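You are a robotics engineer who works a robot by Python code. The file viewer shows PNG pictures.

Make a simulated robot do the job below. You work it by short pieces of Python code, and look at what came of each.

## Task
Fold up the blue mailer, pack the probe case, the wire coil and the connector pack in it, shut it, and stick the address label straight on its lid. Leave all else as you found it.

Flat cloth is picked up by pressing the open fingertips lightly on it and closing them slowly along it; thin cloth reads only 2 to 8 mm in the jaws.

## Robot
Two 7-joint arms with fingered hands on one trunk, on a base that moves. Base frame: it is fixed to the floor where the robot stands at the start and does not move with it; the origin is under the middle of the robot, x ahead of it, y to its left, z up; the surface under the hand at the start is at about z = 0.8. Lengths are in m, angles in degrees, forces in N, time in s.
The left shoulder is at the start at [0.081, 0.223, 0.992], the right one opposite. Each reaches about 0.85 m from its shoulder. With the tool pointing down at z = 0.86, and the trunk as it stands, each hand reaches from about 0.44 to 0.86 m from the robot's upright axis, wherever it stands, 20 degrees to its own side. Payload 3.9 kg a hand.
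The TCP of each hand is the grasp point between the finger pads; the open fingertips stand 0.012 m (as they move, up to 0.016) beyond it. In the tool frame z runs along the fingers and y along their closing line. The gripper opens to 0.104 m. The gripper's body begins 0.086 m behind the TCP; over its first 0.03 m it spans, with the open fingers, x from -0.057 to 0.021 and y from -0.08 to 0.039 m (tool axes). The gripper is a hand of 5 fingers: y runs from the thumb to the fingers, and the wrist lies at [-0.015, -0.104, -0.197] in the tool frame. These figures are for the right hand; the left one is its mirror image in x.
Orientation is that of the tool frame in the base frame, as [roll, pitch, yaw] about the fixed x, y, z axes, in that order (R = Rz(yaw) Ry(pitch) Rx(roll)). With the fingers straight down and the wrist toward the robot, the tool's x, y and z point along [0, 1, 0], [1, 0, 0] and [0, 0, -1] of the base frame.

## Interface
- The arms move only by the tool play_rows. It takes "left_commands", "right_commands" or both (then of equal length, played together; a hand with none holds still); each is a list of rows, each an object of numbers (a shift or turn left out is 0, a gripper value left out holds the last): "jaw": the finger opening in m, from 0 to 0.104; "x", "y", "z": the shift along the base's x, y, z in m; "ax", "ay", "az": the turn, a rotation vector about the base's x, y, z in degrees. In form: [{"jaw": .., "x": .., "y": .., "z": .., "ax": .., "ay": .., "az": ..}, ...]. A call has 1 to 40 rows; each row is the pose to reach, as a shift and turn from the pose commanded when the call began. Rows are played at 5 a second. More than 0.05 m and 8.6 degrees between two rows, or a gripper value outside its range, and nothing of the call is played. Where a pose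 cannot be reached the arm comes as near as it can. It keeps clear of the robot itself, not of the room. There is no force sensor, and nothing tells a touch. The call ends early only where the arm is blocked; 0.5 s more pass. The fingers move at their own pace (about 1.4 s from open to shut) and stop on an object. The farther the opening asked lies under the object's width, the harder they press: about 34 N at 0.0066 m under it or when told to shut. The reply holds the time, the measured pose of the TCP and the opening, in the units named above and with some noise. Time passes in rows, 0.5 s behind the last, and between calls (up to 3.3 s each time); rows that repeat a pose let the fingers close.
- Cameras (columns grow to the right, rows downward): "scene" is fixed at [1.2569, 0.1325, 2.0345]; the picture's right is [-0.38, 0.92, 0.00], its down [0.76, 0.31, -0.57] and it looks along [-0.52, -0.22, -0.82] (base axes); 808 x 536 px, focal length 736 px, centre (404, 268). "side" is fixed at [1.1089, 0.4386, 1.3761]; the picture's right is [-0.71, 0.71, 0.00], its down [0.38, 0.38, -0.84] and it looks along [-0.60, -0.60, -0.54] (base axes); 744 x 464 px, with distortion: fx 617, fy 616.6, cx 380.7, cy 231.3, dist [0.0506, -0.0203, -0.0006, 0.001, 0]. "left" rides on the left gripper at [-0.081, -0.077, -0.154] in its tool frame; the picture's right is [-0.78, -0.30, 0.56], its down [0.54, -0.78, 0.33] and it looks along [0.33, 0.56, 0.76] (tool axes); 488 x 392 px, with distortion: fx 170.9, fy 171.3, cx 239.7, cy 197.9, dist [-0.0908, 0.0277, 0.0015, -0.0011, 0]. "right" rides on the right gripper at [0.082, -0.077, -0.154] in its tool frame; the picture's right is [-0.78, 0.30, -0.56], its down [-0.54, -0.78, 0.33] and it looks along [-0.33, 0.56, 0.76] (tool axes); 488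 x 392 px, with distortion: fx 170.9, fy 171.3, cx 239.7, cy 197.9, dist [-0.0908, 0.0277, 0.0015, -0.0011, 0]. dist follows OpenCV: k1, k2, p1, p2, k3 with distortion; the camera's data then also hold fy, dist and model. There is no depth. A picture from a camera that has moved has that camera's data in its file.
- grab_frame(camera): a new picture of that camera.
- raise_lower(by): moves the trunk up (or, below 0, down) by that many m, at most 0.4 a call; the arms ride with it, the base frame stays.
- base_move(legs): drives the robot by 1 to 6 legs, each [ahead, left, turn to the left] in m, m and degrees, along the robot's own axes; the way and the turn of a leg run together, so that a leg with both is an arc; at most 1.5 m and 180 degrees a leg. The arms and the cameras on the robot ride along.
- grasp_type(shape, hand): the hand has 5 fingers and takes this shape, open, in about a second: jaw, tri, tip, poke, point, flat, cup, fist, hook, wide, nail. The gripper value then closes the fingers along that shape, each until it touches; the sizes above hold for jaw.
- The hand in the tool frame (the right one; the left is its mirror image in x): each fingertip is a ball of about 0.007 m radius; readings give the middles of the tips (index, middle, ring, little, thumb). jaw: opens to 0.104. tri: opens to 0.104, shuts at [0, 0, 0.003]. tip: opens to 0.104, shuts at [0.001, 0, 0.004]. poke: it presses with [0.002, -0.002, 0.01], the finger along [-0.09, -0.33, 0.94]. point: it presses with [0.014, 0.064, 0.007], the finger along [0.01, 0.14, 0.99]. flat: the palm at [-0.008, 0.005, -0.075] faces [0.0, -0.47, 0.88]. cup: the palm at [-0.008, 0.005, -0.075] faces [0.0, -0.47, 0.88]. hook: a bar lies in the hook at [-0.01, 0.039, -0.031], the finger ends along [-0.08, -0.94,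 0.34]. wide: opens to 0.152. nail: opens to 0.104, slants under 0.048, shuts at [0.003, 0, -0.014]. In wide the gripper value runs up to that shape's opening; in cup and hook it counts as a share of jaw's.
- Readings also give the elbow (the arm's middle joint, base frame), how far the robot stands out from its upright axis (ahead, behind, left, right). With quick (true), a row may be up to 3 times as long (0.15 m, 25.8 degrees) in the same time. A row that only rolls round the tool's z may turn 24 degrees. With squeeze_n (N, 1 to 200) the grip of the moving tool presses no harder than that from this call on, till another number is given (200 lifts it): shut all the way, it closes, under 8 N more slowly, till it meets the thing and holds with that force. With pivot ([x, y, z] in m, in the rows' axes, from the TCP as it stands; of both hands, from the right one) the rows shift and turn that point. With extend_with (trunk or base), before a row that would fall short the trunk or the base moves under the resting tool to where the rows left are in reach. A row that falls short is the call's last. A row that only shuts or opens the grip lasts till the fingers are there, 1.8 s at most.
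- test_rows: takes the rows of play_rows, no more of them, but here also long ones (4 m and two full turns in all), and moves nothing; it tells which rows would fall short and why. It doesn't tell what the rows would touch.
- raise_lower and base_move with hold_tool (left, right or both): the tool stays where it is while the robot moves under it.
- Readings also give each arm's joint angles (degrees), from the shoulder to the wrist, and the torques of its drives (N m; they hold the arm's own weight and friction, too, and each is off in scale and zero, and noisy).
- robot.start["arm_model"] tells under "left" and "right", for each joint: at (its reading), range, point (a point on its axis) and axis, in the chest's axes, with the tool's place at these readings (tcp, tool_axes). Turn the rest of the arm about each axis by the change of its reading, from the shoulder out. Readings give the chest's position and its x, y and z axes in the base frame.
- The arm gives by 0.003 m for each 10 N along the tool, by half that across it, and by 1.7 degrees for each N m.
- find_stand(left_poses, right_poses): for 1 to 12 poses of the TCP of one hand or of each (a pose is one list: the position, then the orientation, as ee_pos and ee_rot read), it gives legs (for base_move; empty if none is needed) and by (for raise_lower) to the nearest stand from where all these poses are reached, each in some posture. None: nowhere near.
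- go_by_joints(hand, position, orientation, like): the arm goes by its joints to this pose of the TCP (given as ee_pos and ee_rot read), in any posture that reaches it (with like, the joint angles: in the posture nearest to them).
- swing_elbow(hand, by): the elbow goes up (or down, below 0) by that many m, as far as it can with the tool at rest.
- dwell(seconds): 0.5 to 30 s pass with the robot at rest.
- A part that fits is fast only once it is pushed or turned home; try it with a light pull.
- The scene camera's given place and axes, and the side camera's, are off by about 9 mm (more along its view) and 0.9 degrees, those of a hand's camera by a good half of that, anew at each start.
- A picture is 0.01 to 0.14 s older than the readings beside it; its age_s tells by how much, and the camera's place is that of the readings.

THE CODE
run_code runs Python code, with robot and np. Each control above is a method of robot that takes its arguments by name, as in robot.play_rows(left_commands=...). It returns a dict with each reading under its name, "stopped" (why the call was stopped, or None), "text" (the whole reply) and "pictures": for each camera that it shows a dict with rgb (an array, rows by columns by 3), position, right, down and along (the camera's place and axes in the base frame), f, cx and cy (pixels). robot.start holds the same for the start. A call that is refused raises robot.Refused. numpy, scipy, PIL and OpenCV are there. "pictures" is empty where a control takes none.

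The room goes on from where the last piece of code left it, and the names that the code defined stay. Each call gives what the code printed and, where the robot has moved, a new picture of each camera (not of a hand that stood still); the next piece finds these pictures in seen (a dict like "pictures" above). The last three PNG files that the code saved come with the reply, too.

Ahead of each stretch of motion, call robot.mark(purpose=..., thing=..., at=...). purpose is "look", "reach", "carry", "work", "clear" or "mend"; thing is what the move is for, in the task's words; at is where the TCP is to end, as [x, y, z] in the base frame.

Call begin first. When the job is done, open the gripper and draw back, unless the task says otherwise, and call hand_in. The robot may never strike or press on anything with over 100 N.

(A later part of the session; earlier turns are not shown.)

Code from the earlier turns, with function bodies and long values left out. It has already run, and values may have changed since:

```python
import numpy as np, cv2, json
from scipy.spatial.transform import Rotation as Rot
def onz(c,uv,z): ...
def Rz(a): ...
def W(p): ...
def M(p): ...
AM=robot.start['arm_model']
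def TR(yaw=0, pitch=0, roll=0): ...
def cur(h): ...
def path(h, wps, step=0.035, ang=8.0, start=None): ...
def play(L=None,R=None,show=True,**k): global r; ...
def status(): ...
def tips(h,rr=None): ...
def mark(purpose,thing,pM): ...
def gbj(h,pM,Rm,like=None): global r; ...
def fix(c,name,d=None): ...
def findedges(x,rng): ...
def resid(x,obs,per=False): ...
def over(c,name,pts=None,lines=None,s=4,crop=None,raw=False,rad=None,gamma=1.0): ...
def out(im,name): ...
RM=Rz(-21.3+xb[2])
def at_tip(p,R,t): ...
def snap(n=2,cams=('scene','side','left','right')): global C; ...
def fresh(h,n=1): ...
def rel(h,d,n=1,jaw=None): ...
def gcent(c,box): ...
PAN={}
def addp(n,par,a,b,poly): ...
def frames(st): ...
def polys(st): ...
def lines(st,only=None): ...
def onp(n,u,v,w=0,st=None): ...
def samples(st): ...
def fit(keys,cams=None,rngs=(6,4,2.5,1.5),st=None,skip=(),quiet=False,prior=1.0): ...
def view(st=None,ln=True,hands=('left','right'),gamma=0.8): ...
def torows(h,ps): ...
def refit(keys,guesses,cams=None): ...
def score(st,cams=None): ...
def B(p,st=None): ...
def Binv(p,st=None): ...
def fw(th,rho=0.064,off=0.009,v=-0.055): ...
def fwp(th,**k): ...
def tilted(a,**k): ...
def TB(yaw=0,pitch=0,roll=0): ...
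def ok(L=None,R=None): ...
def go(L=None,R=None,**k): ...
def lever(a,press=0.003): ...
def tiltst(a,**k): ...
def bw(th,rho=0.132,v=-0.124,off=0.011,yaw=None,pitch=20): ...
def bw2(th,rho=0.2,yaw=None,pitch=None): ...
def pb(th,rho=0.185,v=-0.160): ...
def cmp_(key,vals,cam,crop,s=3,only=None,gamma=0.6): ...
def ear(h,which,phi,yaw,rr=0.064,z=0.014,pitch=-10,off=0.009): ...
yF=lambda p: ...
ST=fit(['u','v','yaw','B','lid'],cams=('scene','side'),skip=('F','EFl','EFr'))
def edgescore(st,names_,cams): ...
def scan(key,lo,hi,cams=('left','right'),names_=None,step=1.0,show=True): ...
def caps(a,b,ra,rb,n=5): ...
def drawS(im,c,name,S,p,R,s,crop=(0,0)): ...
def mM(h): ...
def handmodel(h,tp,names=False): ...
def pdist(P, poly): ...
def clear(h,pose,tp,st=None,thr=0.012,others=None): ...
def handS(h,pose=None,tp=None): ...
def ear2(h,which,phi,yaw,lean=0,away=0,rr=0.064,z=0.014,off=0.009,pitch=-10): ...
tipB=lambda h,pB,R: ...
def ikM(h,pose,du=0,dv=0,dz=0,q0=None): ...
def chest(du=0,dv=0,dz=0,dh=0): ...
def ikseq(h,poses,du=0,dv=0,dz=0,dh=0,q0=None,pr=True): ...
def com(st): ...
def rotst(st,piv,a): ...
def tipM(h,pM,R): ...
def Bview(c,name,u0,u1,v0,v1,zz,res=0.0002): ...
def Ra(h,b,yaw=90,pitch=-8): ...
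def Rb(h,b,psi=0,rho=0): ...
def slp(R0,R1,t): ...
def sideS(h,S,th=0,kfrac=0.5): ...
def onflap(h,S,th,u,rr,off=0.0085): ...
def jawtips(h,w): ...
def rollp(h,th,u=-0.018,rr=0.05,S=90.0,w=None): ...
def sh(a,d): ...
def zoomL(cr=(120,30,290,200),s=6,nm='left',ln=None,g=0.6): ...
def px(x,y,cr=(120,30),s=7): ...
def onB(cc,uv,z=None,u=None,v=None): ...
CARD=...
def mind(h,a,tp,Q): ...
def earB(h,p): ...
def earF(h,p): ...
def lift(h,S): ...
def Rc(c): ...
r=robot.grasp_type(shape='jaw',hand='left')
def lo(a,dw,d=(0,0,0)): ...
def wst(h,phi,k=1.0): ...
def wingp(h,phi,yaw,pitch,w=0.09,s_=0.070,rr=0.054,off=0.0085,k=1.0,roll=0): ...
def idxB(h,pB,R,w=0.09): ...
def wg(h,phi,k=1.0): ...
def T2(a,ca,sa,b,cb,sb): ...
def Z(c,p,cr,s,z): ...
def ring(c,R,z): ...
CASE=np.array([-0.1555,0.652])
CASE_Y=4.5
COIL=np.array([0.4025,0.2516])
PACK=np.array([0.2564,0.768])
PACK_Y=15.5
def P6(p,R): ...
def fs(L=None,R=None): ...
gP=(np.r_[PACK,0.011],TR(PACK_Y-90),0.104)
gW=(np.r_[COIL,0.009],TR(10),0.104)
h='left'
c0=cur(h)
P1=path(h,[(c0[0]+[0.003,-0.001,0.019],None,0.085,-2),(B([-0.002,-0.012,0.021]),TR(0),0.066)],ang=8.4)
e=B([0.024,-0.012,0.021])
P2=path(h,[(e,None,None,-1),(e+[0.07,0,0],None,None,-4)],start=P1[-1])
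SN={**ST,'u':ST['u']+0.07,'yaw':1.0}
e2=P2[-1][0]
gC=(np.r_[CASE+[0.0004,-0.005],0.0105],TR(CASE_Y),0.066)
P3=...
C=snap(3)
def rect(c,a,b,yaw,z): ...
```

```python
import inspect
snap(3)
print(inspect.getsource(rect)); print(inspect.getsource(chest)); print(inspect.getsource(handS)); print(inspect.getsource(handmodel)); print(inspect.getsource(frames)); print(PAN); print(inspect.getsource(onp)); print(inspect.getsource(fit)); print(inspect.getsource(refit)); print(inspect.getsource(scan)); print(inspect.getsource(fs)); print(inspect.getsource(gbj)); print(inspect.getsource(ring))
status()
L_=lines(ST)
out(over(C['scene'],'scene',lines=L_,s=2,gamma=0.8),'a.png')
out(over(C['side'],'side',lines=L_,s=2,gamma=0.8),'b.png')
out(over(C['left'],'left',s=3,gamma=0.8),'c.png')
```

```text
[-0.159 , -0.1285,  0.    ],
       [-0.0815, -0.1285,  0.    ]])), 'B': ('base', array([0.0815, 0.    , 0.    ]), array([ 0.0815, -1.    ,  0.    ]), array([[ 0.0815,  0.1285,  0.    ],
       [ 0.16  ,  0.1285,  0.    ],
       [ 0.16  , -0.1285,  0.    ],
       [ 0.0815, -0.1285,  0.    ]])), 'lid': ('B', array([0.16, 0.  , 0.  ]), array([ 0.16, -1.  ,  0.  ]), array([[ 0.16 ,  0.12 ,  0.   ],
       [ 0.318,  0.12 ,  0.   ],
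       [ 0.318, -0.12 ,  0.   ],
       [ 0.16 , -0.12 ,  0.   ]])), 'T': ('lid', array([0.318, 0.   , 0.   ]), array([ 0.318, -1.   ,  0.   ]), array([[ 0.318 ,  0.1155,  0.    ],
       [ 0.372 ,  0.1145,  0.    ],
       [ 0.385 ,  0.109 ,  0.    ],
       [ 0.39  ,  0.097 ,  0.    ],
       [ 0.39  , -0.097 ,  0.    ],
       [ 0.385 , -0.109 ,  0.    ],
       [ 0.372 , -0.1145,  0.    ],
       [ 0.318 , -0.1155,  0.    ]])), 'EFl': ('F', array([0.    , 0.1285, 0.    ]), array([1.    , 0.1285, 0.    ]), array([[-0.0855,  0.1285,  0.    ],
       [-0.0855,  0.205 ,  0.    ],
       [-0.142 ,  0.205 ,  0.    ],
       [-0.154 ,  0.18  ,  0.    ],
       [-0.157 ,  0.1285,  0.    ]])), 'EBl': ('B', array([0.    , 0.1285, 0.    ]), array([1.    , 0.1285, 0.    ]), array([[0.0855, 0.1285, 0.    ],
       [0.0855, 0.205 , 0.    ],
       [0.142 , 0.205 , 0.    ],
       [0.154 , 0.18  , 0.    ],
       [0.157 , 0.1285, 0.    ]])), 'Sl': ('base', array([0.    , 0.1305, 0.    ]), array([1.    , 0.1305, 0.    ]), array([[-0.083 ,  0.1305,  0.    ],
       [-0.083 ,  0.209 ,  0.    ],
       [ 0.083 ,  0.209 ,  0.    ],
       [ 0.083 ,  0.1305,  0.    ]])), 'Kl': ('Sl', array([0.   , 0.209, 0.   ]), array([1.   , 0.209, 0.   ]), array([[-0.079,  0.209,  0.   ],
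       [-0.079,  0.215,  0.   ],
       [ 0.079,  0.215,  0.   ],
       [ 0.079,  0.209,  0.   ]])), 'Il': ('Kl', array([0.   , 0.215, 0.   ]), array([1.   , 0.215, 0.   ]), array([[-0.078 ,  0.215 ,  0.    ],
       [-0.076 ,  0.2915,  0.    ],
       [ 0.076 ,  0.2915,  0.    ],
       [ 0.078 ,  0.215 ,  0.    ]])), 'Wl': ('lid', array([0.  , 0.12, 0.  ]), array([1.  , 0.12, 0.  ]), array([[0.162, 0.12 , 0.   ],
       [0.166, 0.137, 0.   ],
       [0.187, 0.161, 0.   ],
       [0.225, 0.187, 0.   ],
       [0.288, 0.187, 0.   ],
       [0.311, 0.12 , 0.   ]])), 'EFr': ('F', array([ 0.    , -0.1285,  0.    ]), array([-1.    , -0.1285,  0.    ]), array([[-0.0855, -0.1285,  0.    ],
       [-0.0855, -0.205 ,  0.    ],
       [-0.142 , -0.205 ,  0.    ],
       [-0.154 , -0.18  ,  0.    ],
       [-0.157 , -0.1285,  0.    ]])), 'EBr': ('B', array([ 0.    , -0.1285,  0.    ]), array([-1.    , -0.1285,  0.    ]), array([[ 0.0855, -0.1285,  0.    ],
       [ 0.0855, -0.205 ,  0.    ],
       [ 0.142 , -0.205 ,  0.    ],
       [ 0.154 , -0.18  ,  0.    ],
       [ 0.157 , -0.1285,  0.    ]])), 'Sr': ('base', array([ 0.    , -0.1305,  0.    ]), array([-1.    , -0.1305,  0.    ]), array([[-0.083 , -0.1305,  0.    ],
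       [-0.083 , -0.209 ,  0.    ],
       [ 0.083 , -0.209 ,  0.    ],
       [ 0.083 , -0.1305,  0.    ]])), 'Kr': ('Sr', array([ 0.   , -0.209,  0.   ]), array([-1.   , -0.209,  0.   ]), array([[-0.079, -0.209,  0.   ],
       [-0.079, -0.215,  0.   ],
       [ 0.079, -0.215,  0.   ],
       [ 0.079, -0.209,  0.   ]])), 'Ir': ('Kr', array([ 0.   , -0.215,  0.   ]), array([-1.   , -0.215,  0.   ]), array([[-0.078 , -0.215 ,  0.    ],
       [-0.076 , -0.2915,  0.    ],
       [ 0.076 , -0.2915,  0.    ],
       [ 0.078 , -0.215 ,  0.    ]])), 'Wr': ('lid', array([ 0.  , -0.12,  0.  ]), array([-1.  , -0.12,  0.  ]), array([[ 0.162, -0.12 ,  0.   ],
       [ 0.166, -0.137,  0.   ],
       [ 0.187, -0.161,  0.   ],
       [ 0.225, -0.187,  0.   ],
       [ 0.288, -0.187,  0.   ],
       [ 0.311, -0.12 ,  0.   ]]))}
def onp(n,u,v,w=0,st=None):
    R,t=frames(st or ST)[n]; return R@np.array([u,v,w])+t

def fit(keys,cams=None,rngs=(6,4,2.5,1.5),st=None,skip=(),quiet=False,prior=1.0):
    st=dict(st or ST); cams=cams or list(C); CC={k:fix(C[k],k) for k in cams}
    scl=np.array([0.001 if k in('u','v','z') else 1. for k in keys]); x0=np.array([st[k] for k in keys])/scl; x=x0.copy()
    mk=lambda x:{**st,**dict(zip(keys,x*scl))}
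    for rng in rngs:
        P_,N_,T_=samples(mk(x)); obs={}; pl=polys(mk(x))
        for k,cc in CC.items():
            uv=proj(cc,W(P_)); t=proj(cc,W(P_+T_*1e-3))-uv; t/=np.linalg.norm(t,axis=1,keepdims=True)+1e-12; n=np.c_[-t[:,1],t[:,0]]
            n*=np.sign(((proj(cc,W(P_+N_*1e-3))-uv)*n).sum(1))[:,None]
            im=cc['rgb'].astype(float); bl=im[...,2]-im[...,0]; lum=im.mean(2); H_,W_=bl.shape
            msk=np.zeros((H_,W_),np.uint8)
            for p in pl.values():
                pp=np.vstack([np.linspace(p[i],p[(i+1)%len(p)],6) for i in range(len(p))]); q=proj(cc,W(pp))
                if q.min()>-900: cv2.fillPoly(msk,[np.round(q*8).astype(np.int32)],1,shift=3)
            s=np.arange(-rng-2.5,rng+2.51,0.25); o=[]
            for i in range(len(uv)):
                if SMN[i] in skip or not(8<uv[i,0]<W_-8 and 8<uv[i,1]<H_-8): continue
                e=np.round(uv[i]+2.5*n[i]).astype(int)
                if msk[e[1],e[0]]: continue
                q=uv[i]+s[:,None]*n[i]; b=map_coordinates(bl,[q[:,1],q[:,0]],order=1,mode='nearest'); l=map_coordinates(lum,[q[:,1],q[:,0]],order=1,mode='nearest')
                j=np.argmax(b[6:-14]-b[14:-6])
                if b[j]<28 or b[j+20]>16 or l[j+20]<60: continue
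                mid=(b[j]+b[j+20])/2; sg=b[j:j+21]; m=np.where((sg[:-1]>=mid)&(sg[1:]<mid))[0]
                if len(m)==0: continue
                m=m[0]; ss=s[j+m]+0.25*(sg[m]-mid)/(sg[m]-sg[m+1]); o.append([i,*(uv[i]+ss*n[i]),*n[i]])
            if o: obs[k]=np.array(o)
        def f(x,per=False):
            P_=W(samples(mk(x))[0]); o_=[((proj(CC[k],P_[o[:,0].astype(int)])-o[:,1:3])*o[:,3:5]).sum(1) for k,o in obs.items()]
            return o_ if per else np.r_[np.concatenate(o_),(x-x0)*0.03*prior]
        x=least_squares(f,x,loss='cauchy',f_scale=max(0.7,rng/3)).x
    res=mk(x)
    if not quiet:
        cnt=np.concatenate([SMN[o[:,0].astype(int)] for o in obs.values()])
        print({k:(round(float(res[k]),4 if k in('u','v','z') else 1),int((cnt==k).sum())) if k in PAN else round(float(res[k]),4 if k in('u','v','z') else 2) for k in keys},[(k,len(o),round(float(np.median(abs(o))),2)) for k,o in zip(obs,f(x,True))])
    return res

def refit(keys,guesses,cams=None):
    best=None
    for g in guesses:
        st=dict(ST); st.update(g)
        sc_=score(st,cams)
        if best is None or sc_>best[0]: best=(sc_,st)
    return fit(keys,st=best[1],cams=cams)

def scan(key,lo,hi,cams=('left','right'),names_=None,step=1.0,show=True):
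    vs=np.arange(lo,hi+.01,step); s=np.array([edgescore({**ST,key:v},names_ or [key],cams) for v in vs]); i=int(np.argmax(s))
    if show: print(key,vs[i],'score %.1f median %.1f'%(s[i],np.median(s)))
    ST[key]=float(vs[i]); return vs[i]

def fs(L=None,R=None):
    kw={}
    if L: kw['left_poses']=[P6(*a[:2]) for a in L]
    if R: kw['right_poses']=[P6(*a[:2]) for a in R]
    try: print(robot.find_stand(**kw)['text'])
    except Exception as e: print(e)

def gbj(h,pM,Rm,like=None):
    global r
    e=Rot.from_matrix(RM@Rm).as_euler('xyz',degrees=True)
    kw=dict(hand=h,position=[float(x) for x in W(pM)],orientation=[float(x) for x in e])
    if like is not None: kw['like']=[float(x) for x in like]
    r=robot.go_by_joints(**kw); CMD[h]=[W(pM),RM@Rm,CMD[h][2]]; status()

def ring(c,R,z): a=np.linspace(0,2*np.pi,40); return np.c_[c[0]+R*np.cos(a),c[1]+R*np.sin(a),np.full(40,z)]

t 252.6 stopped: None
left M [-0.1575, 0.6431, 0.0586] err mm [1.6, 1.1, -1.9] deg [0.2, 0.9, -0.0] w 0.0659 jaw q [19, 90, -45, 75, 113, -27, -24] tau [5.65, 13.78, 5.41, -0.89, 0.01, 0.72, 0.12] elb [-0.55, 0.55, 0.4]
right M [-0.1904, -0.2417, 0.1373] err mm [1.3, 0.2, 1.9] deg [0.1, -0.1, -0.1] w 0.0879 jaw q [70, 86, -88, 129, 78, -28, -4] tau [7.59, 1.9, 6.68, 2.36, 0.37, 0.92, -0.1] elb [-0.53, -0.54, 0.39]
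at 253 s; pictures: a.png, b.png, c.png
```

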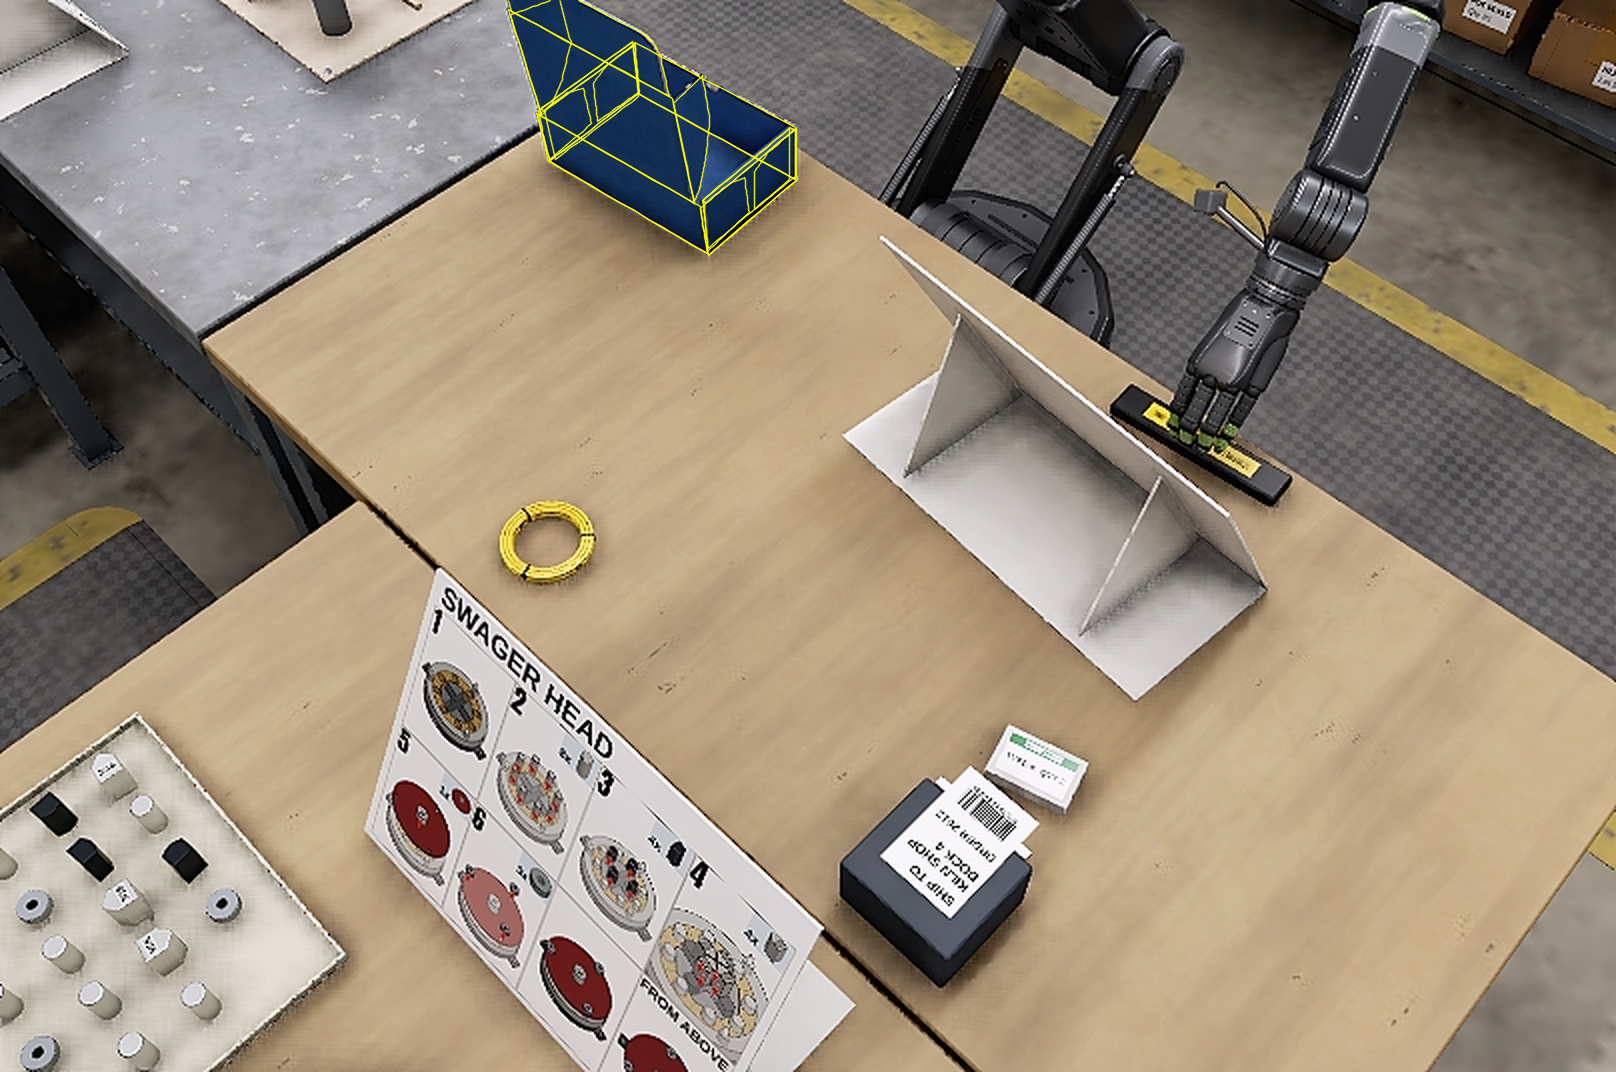

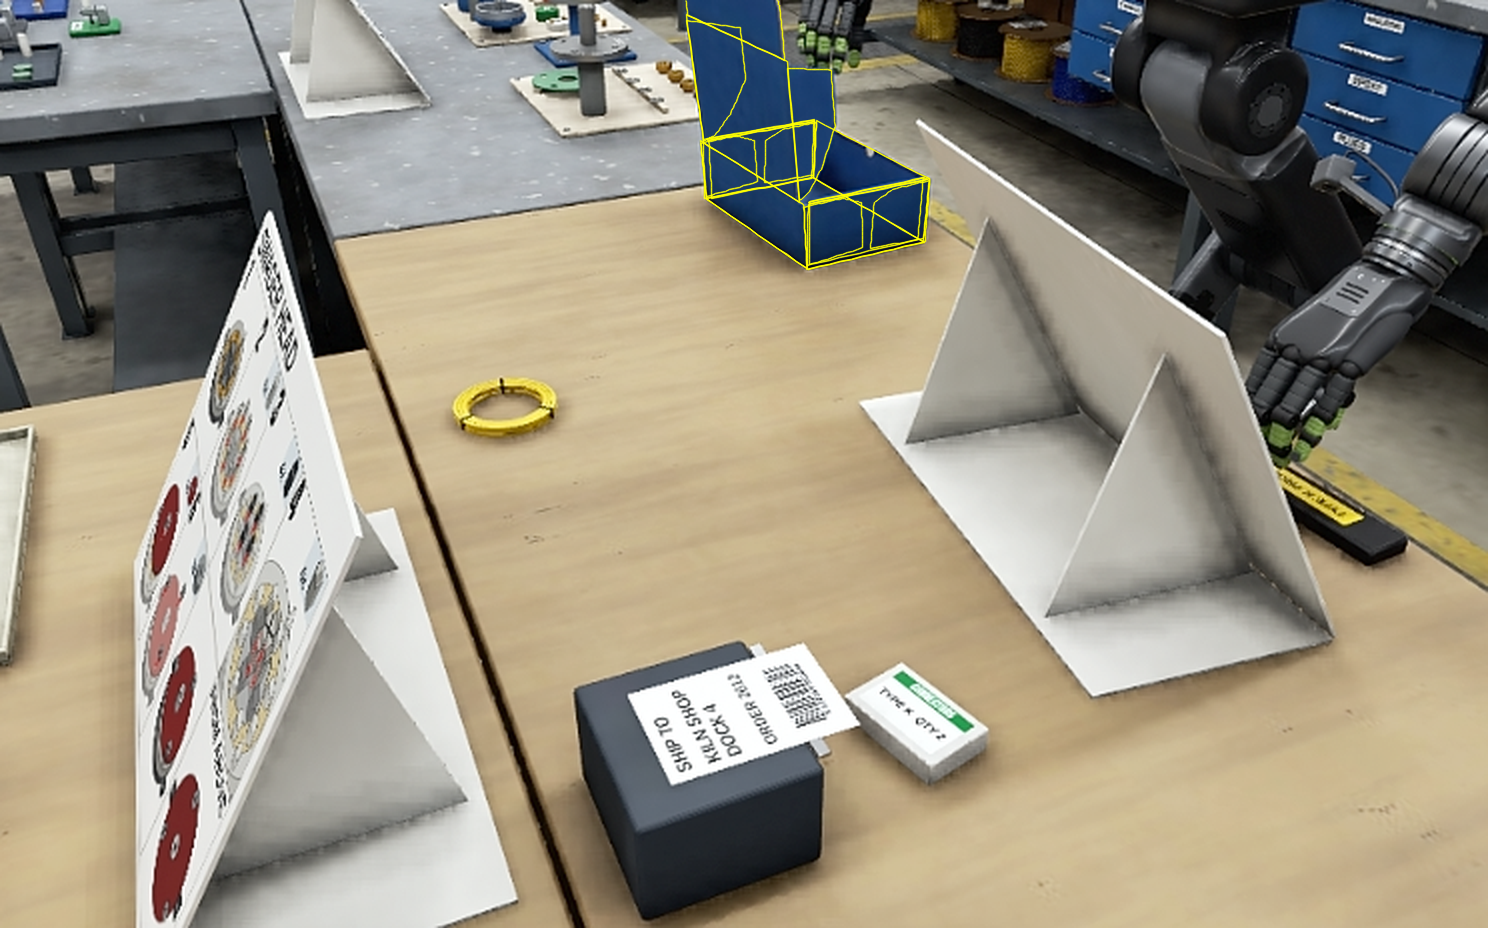

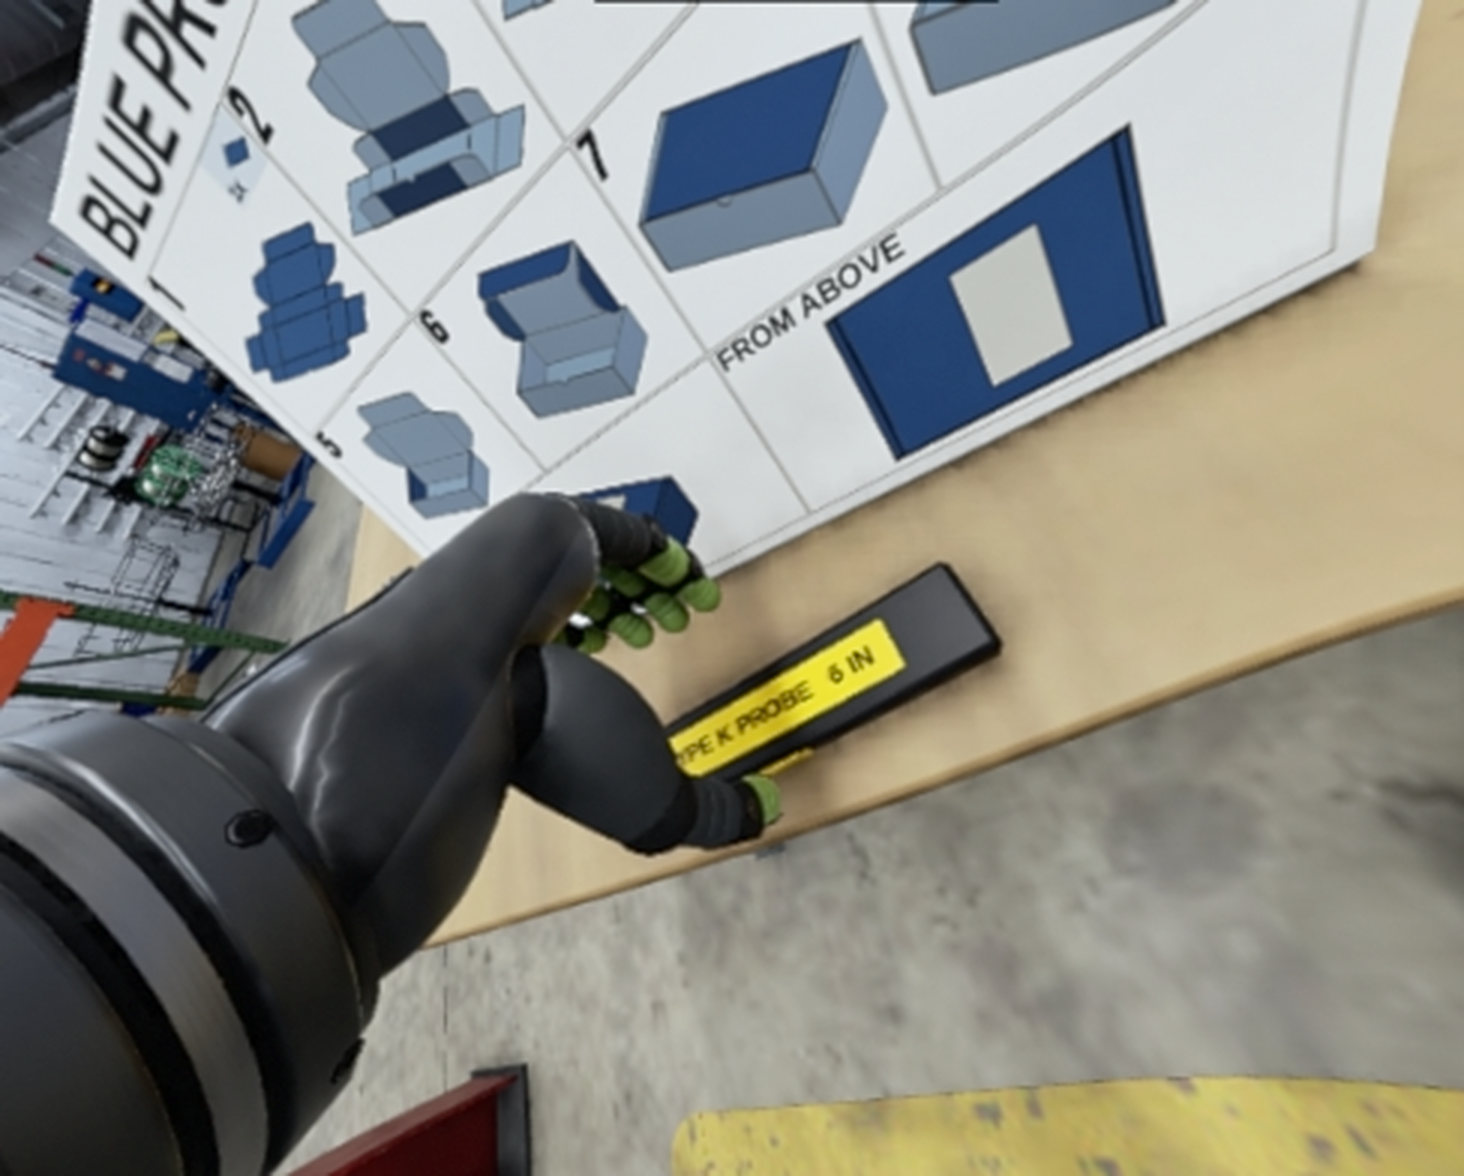

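```python
gC=np.array([-0.1585,0.647,0.0115])
print(clear.__doc__, mind('left',(gC,TR(4.5)),jawtips('left',0.066),CARD))
mark('reach','probe case',gC)
L=path('left',[(gC+[0,0,0.012],TR(4.5),0.066,0.02),(gC,None,0.064,-1),(gC,None,0.0,-1)])
go(L,None,squeeze_n=25)
print(np.round(tips('left'),4))
snap(1,('left','side','scene'))
out(over(C['left'],'left',s=3,gamma=0.8),'c.png')
```

```text
None 0.033983945506413496
t 255.9 stopped: None
left M [-0.157, 0.6489, 0.0105] err mm [1.5, 1.9, -1.0] deg [-0.0, 0.6, -0.1] w 0.0318 jaw q [18, 83, -46, 68, 116, -25, -31] tau [6.08, 14.59, 5.36, -0.61, 0.06, 0.71, 0.04] elb [-0.54, 0.55, 0.36]
right M [-0.1896, -0.2402, 0.137] err mm [2.1, 1.7, 1.6] deg [0.0, -0.0, -0.1] w 0.0879 jaw q [70, 86, -88, 129, 78, -28, -4] tau [7.96, 2.7, 6.27, 2.2, 0.39, 0.94, -0.16] elb [-0.53, -0.54, 0.4]
[[-0.1332  0.6446  0.006 ]
 [-0.1345  0.6619  0.0063]
 [-0.1355  0.6773  0.0095]
 [-0.14    0.6919  0.0217]
 [-0.1849  0.6451  0.0075]]
at 256 s; pictures: scene, left, side, c.png
```

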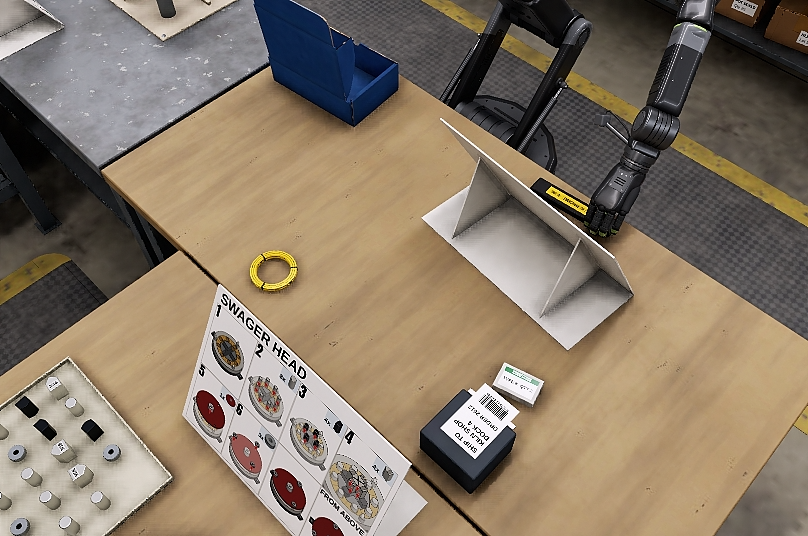

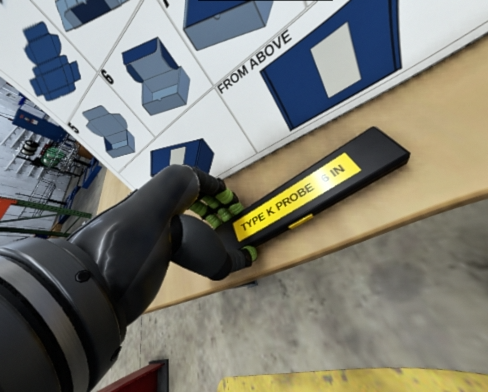

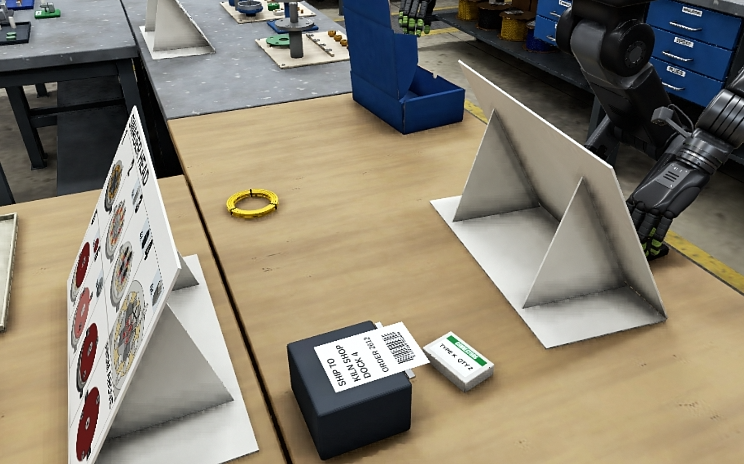

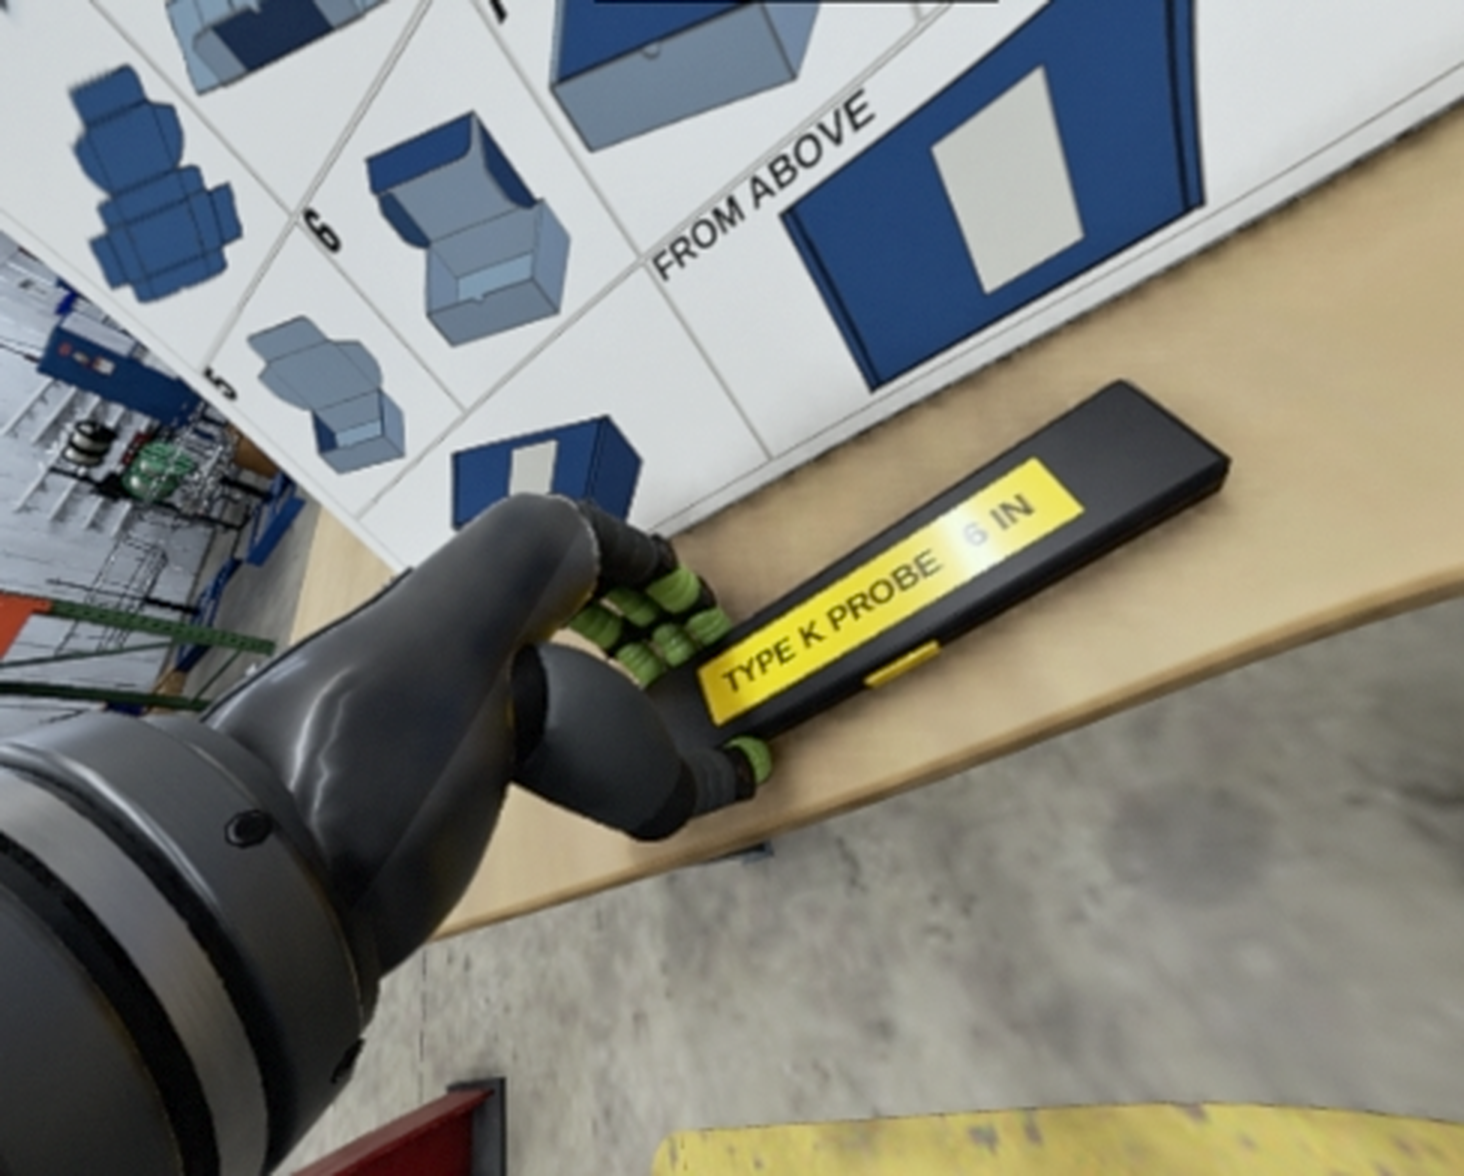

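```python
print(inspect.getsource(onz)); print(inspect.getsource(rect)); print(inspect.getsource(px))
snap(3)
for nm,uv in (('far right',(1122,380)),('near right',(1231,459)),('lab far right',(1035,457)),('lab near right',(1084,511)),('lab far left',(697,670)),('lab near left',(717,725)),('latch r',(938,643)),('latch l',(866,682))):
    print(nm,np.round(onz('left',((uv[0]+.5)/3-.5,(uv[1]+.5)/3-.5),0.0153),4))
out(over(C['scene'],'scene',s=8,crop=(510,150,680,270),gamma=0.7),'a.png')
```

```text
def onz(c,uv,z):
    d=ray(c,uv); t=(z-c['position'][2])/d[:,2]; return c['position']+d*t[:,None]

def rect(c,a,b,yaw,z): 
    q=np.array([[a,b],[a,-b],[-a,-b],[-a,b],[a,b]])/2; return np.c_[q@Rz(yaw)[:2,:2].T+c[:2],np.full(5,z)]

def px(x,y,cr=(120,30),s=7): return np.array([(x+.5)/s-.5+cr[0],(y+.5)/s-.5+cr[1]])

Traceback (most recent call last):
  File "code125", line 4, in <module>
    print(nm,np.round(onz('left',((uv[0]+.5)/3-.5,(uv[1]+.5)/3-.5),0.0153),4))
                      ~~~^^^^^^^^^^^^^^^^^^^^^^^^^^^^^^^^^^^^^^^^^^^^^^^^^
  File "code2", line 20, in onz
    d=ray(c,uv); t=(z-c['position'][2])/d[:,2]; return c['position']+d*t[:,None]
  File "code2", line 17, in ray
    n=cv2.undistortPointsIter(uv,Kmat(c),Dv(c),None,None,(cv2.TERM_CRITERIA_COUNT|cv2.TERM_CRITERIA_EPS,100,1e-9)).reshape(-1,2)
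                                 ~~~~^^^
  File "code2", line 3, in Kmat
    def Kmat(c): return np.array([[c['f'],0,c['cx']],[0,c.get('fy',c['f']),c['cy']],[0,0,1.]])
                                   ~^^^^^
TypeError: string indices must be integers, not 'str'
at 256 s; pictures: none, as the robot has not moved
```

```python
def onM(name,uv,z,s=1,cr=(0,0)):
    c=fix(C[name],name); q=np.array([(uv[0]+.5)/s-.5+cr[0],(uv[1]+.5)/s-.5+cr[1]]); return M(onz(c,q,W([0,0,z])[2])[0])
for nm,uv in (('far right',(1122,380)),('near right',(1231,459)),('lab far right',(1035,457)),('lab near right',(1084,511)),('lab far left',(697,670)),('lab near left',(717,725)),('latch r',(938,643)),('latch l',(866,682))):
    print(nm,np.round(onM('left',uv,0.0153,3),4))
out(over(C['scene'],'scene',s=8,crop=(510,150,680,270),gamma=0.7,lines=[rect(np.array([-0.158,0.652]),0.04,0.198,4.5,0.0153)]),'a.png')
```

```text
far right [-0.1296  0.4926  0.0153]
near right [-0.1654  0.4885  0.0153]
lab far right [-0.1379  0.5231  0.0153]
lab near right [-0.1601  0.5217  0.0153]
lab far left [-0.1479  0.653   0.0153]
lab near left [-0.1703  0.6504  0.0153]
latch r [-0.1761  0.5724  0.0153]
latch l [-0.1777  0.5963  0.0153]
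at 256 s; pictures: a.png
```

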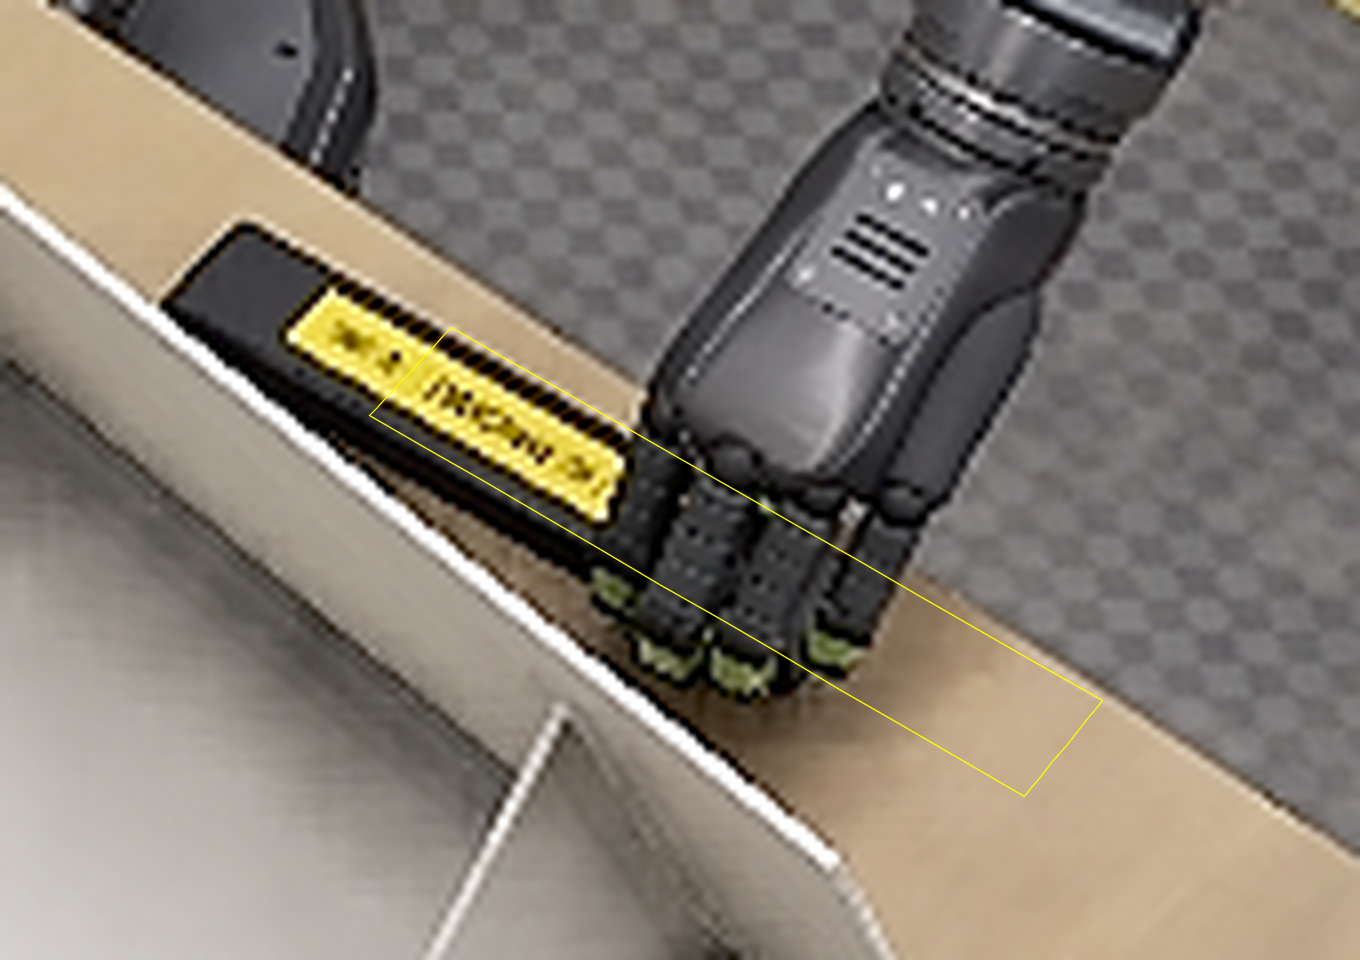

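```python
p0,R0=mM('left')
CASE=np.array([-0.1545,0.587,0.0064])
caseT=(R0.T@(CASE-p0),R0.T@Rz(4.5))   # centre and axes in tool frame
def boxlines(c,R,d):
    q=np.array([[1,1],[1,-1],[-1,-1],[-1,1],[1,1]])*np.array(d[:2])/2
    top=np.c_[q,np.full(5,d[2]/2)]@R.T+c; bot=np.c_[q,np.full(5,-d[2]/2)]@R.T+c
    return [top,bot]+[np.array([top[i],bot[i]]) for i in range(4)]
DC=(0.036,0.198,0.018)
def caselines():
    p,R=mM('left'); return boxlines(p+R@caseT[0],R@caseT[1],DC)
mark('carry','probe case',B([0.02,0.05,0.013]))
L=path('left',[(gC+[0,0,0.008],None,None,-1),(gC+[0,-0.004,0.02],None,None,-1),(gC+[0,-0.02,0.035],None,None,-1)])
go(L,None)
print(np.round(tips('left'),4))
snap(1,('left','side','scene'))
out(over(C['left'],'left',s=3,gamma=0.8,lines=caselines()),'c.png')
```

```text
t 257.0 stopped: None
left M [-0.1566, 0.6284, 0.0463] err mm [1.9, 1.4, -0.2] deg [0.1, 0.6, 0.3] w 0.0311 jaw q [21, 89, -50, 78, 109, -24, -19] tau [6.07, 13.32, 6.49, -1.57, 0.31, 0.63, -0.03] elb [-0.55, 0.55, 0.4]
right M [-0.1896, -0.2407, 0.1369] err mm [2.1, 1.2, 1.5] deg [0.0, -0.0, -0.1] w 0.0879 jaw q [70, 86, -88, 129, 78, -28, -4] tau [7.35, 1.59, 6.64, 2.35, 0.56, 1.04, -0.17] elb [-0.53, -0.54, 0.4]
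[[-0.1328  0.6243  0.0417]
 [-0.1342  0.6416  0.0421]
 [-0.1357  0.6578  0.0462]
 [-0.1399  0.6716  0.0576]
 [-0.1845  0.6244  0.0433]]
at 257 s; pictures: scene, left, side, c.png
```

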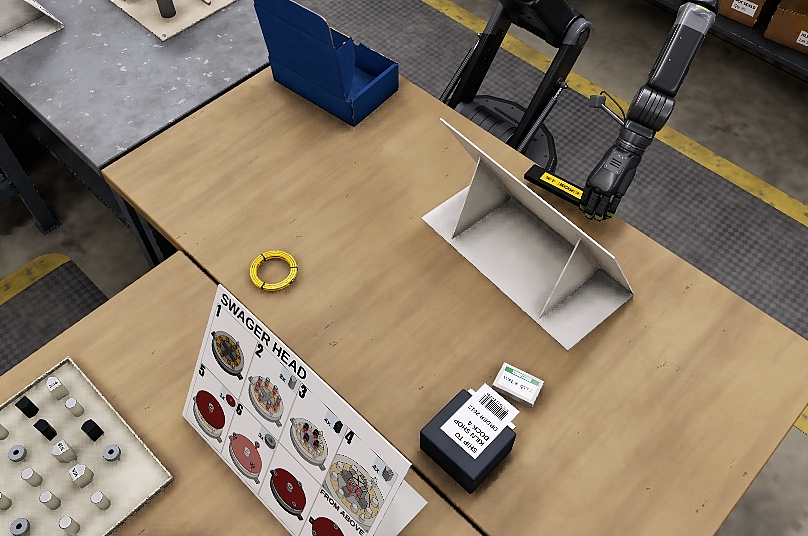

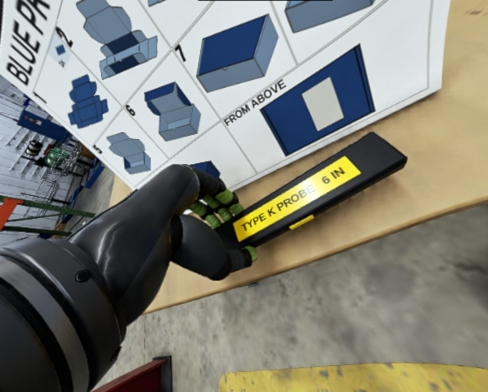

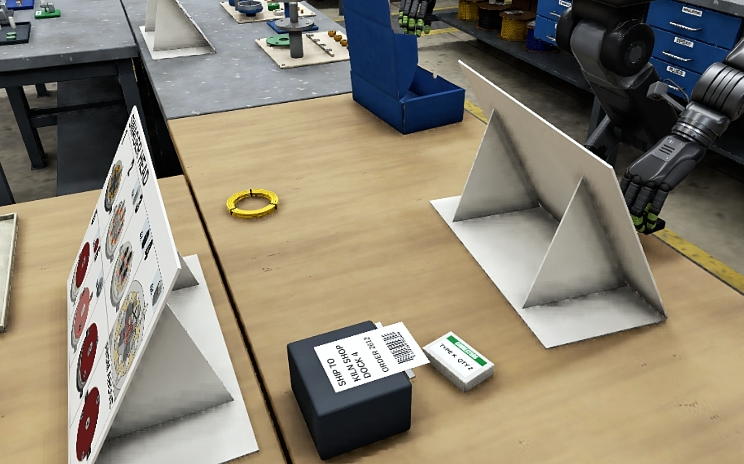

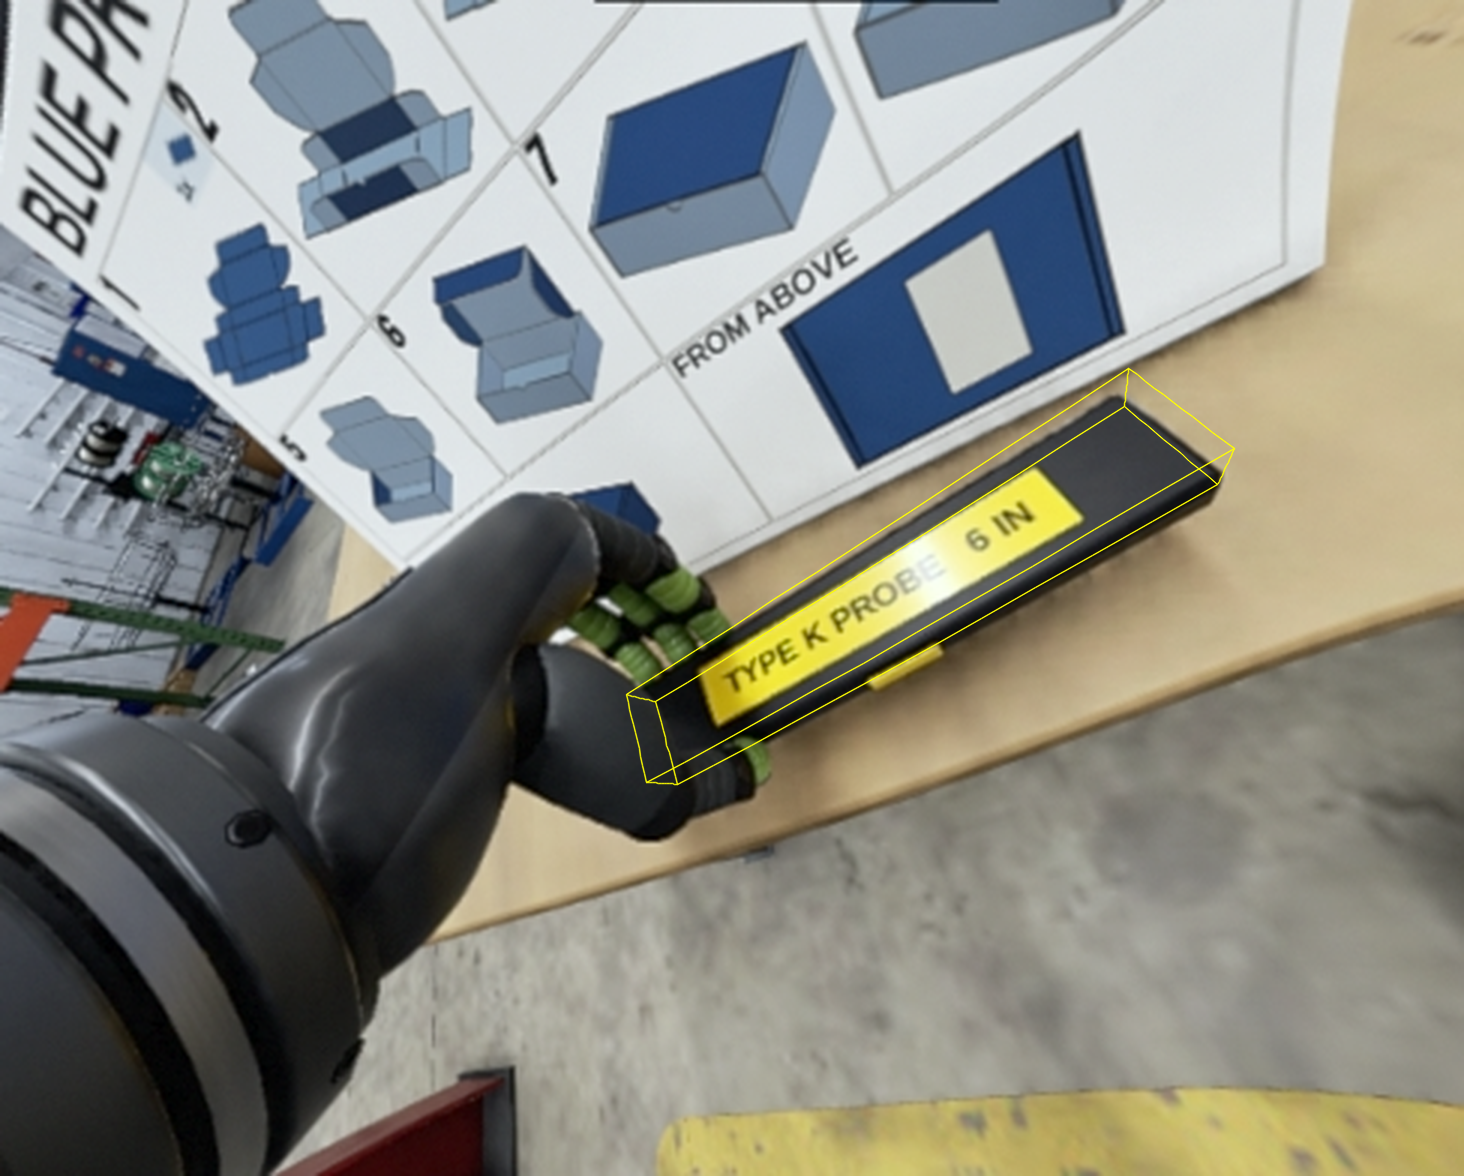

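```python
p0,R0=mM('left'); tpC=np.array(r['left_fingertips']); print(np.round(tpC,4))
for u,v,yw,pt in ((0.02,0.05,0,0),(0.02,0.05,6,0),(0.026,0.05,6,0),(0.03,0.05,6,8),(0.0,0.05,0,0),(-0.01,0.05,0,0)):
    for z in (0.013,0.04,0.07,0.11):
        print(u,v,yw,pt,z,clear('left',(B([u,v,z]),TB(yw,pt)),jawtips('left',0.04)))
print('thumb push')
for u in (-0.01,0.0,0.01,0.034):
  for pt in (20,25,30):
    R=TB(0,pt); t=jawtips('left',0.02); p=at_tip(B([u,-0.005,0.013]),R,t[4]); print(u,pt,clear('left',(p,R),t),np.round(Binv(p+R@t[0]),3))
print('back push')
for u in (-0.02,-0.01,0.0,0.036):
  for pt in (0,10,20):
    R=TB(0,pt); t=jawtips('left',0.0); p=at_tip(B([u,0.0,0.012]),R,t[1]); print(u,pt,clear('left',(p,R),t))
```

```text
[[-0.0061  0.0235  0.0043]
 [ 0.0112  0.0235  0.004 ]
 [ 0.0275  0.0233 -0.0001]
 [ 0.0416  0.0201 -0.0114]
 [-0.0017 -0.0281  0.0033]]
0.02 0.05 0 0 0.013 ['base:iT 2', 'B:m1 10']
0.02 0.05 0 0 0.04 ['B:m1 12', 'Wl:palm 1']
0.02 0.05 0 0 0.07 ['Wl:palm -4']
0.02 0.05 0 0 0.11 ['Wl:palm -5']
0.02 0.05 6 0 0.013 ['base:iT 2', 'B:m1 11']
0.02 0.05 6 0 0.04 ['Wl:palm 1']
0.02 0.05 6 0 0.07 ['Wl:palm -6']
0.02 0.05 6 0 0.11 ['Wl:palm -8']
0.026 0.05 6 0 0.013 ['base:iT 2', 'B:m1 5', 'Wl:palm 10']
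0.026 0.05 6 0 0.04 ['B:m1 7', 'lid:m1 9', 'Wl:palm -1']
0.026 0.05 6 0 0.07 ['lid:m1 10', 'Wl:palm -5']
0.026 0.05 6 0 0.11 ['Wl:palm -6']
0.03 0.05 6 8 0.013 ['base:tT -1', 'B:m1 6']
0.03 0.05 6 8 0.04 ['B:m1 8', 'lid:m1 9', 'Wl:palm 2']
0.03 0.05 6 8 0.07 ['lid:m1 12', 'Wl:palm -6']
0.03 0.05 6 8 0.11 ['Wl:l1 -7']
0.0 0.05 0 0 0.013 ['base:iT 2']
0.0 0.05 0 0 0.04 []
0.0 0.05 0 0 0.07 ['Wl:palm -1']
0.0 0.05 0 0 0.11 ['Wl:l1 -3']
-0.01 0.05 0 0 0.013 ['base:iT 2']
-0.01 0.05 0 0 0.04 []
-0.01 0.05 0 0 0.07 ['Wl:palm 8']
-0.01 0.05 0 0 0.11 ['Wl:l1 -1']
thumb push
-0.01 20 ['base:tT 6'] [ 0.024 -0.012  0.024]
-0.01 25 ['base:tT 6', 'F:wrist 12'] [ 0.023 -0.011  0.027]
-0.01 30 ['base:tT 6', 'F:t1 4'] [ 0.021 -0.012  0.03 ]
0.0 20 ['base:tT 6'] [ 0.034 -0.012  0.024]
0.0 25 ['base:tT 6'] [ 0.033 -0.011  0.027]
0.0 30 ['base:tT 6', 'F:wrist 5'] [ 0.031 -0.012  0.03 ]
0.01 20 ['base:tT 6'] [ 0.044 -0.012  0.024]
0.01 25 ['base:tT 6'] [ 0.043 -0.011  0.027]
0.01 30 ['base:tT 6', 'F:wrist 6'] [ 0.041 -0.012  0.03 ]
0.034 20 ['base:tT 6', 'B:m1 -0', 'lid:m1 8'] [ 0.068 -0.012  0.024]
0.034 25 ['base:tT 6', 'B:m1 5', 'lid:m1 10'] [ 0.067 -0.011  0.027]
0.034 30 ['base:tT 6', 'F:wrist 11', 'B:m1 10'] [ 0.065 -0.012  0.03 ]
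back push
-0.02 0 ['base:iT 5']
-0.02 10 ['base:tT 4', 'F:t1 1']
-0.02 20 ['base:tT 1', 'F:t1 -12']
-0.01 0 ['base:iT 5']
-0.01 10 ['base:tT 4', 'F:t1 11']
-0.01 20 ['base:tT 1', 'F:t1 -4']
0.0 0 ['base:iT 5']
0.0 10 ['base:tT 4']
0.0 20 ['base:tT 1', 'F:t1 4']
0.036 0 ['base:iT 5']
0.036 10 ['base:tT 4']
0.036 20 ['base:tT 1']
at 257 s; pictures: none, as the robot has not moved
```

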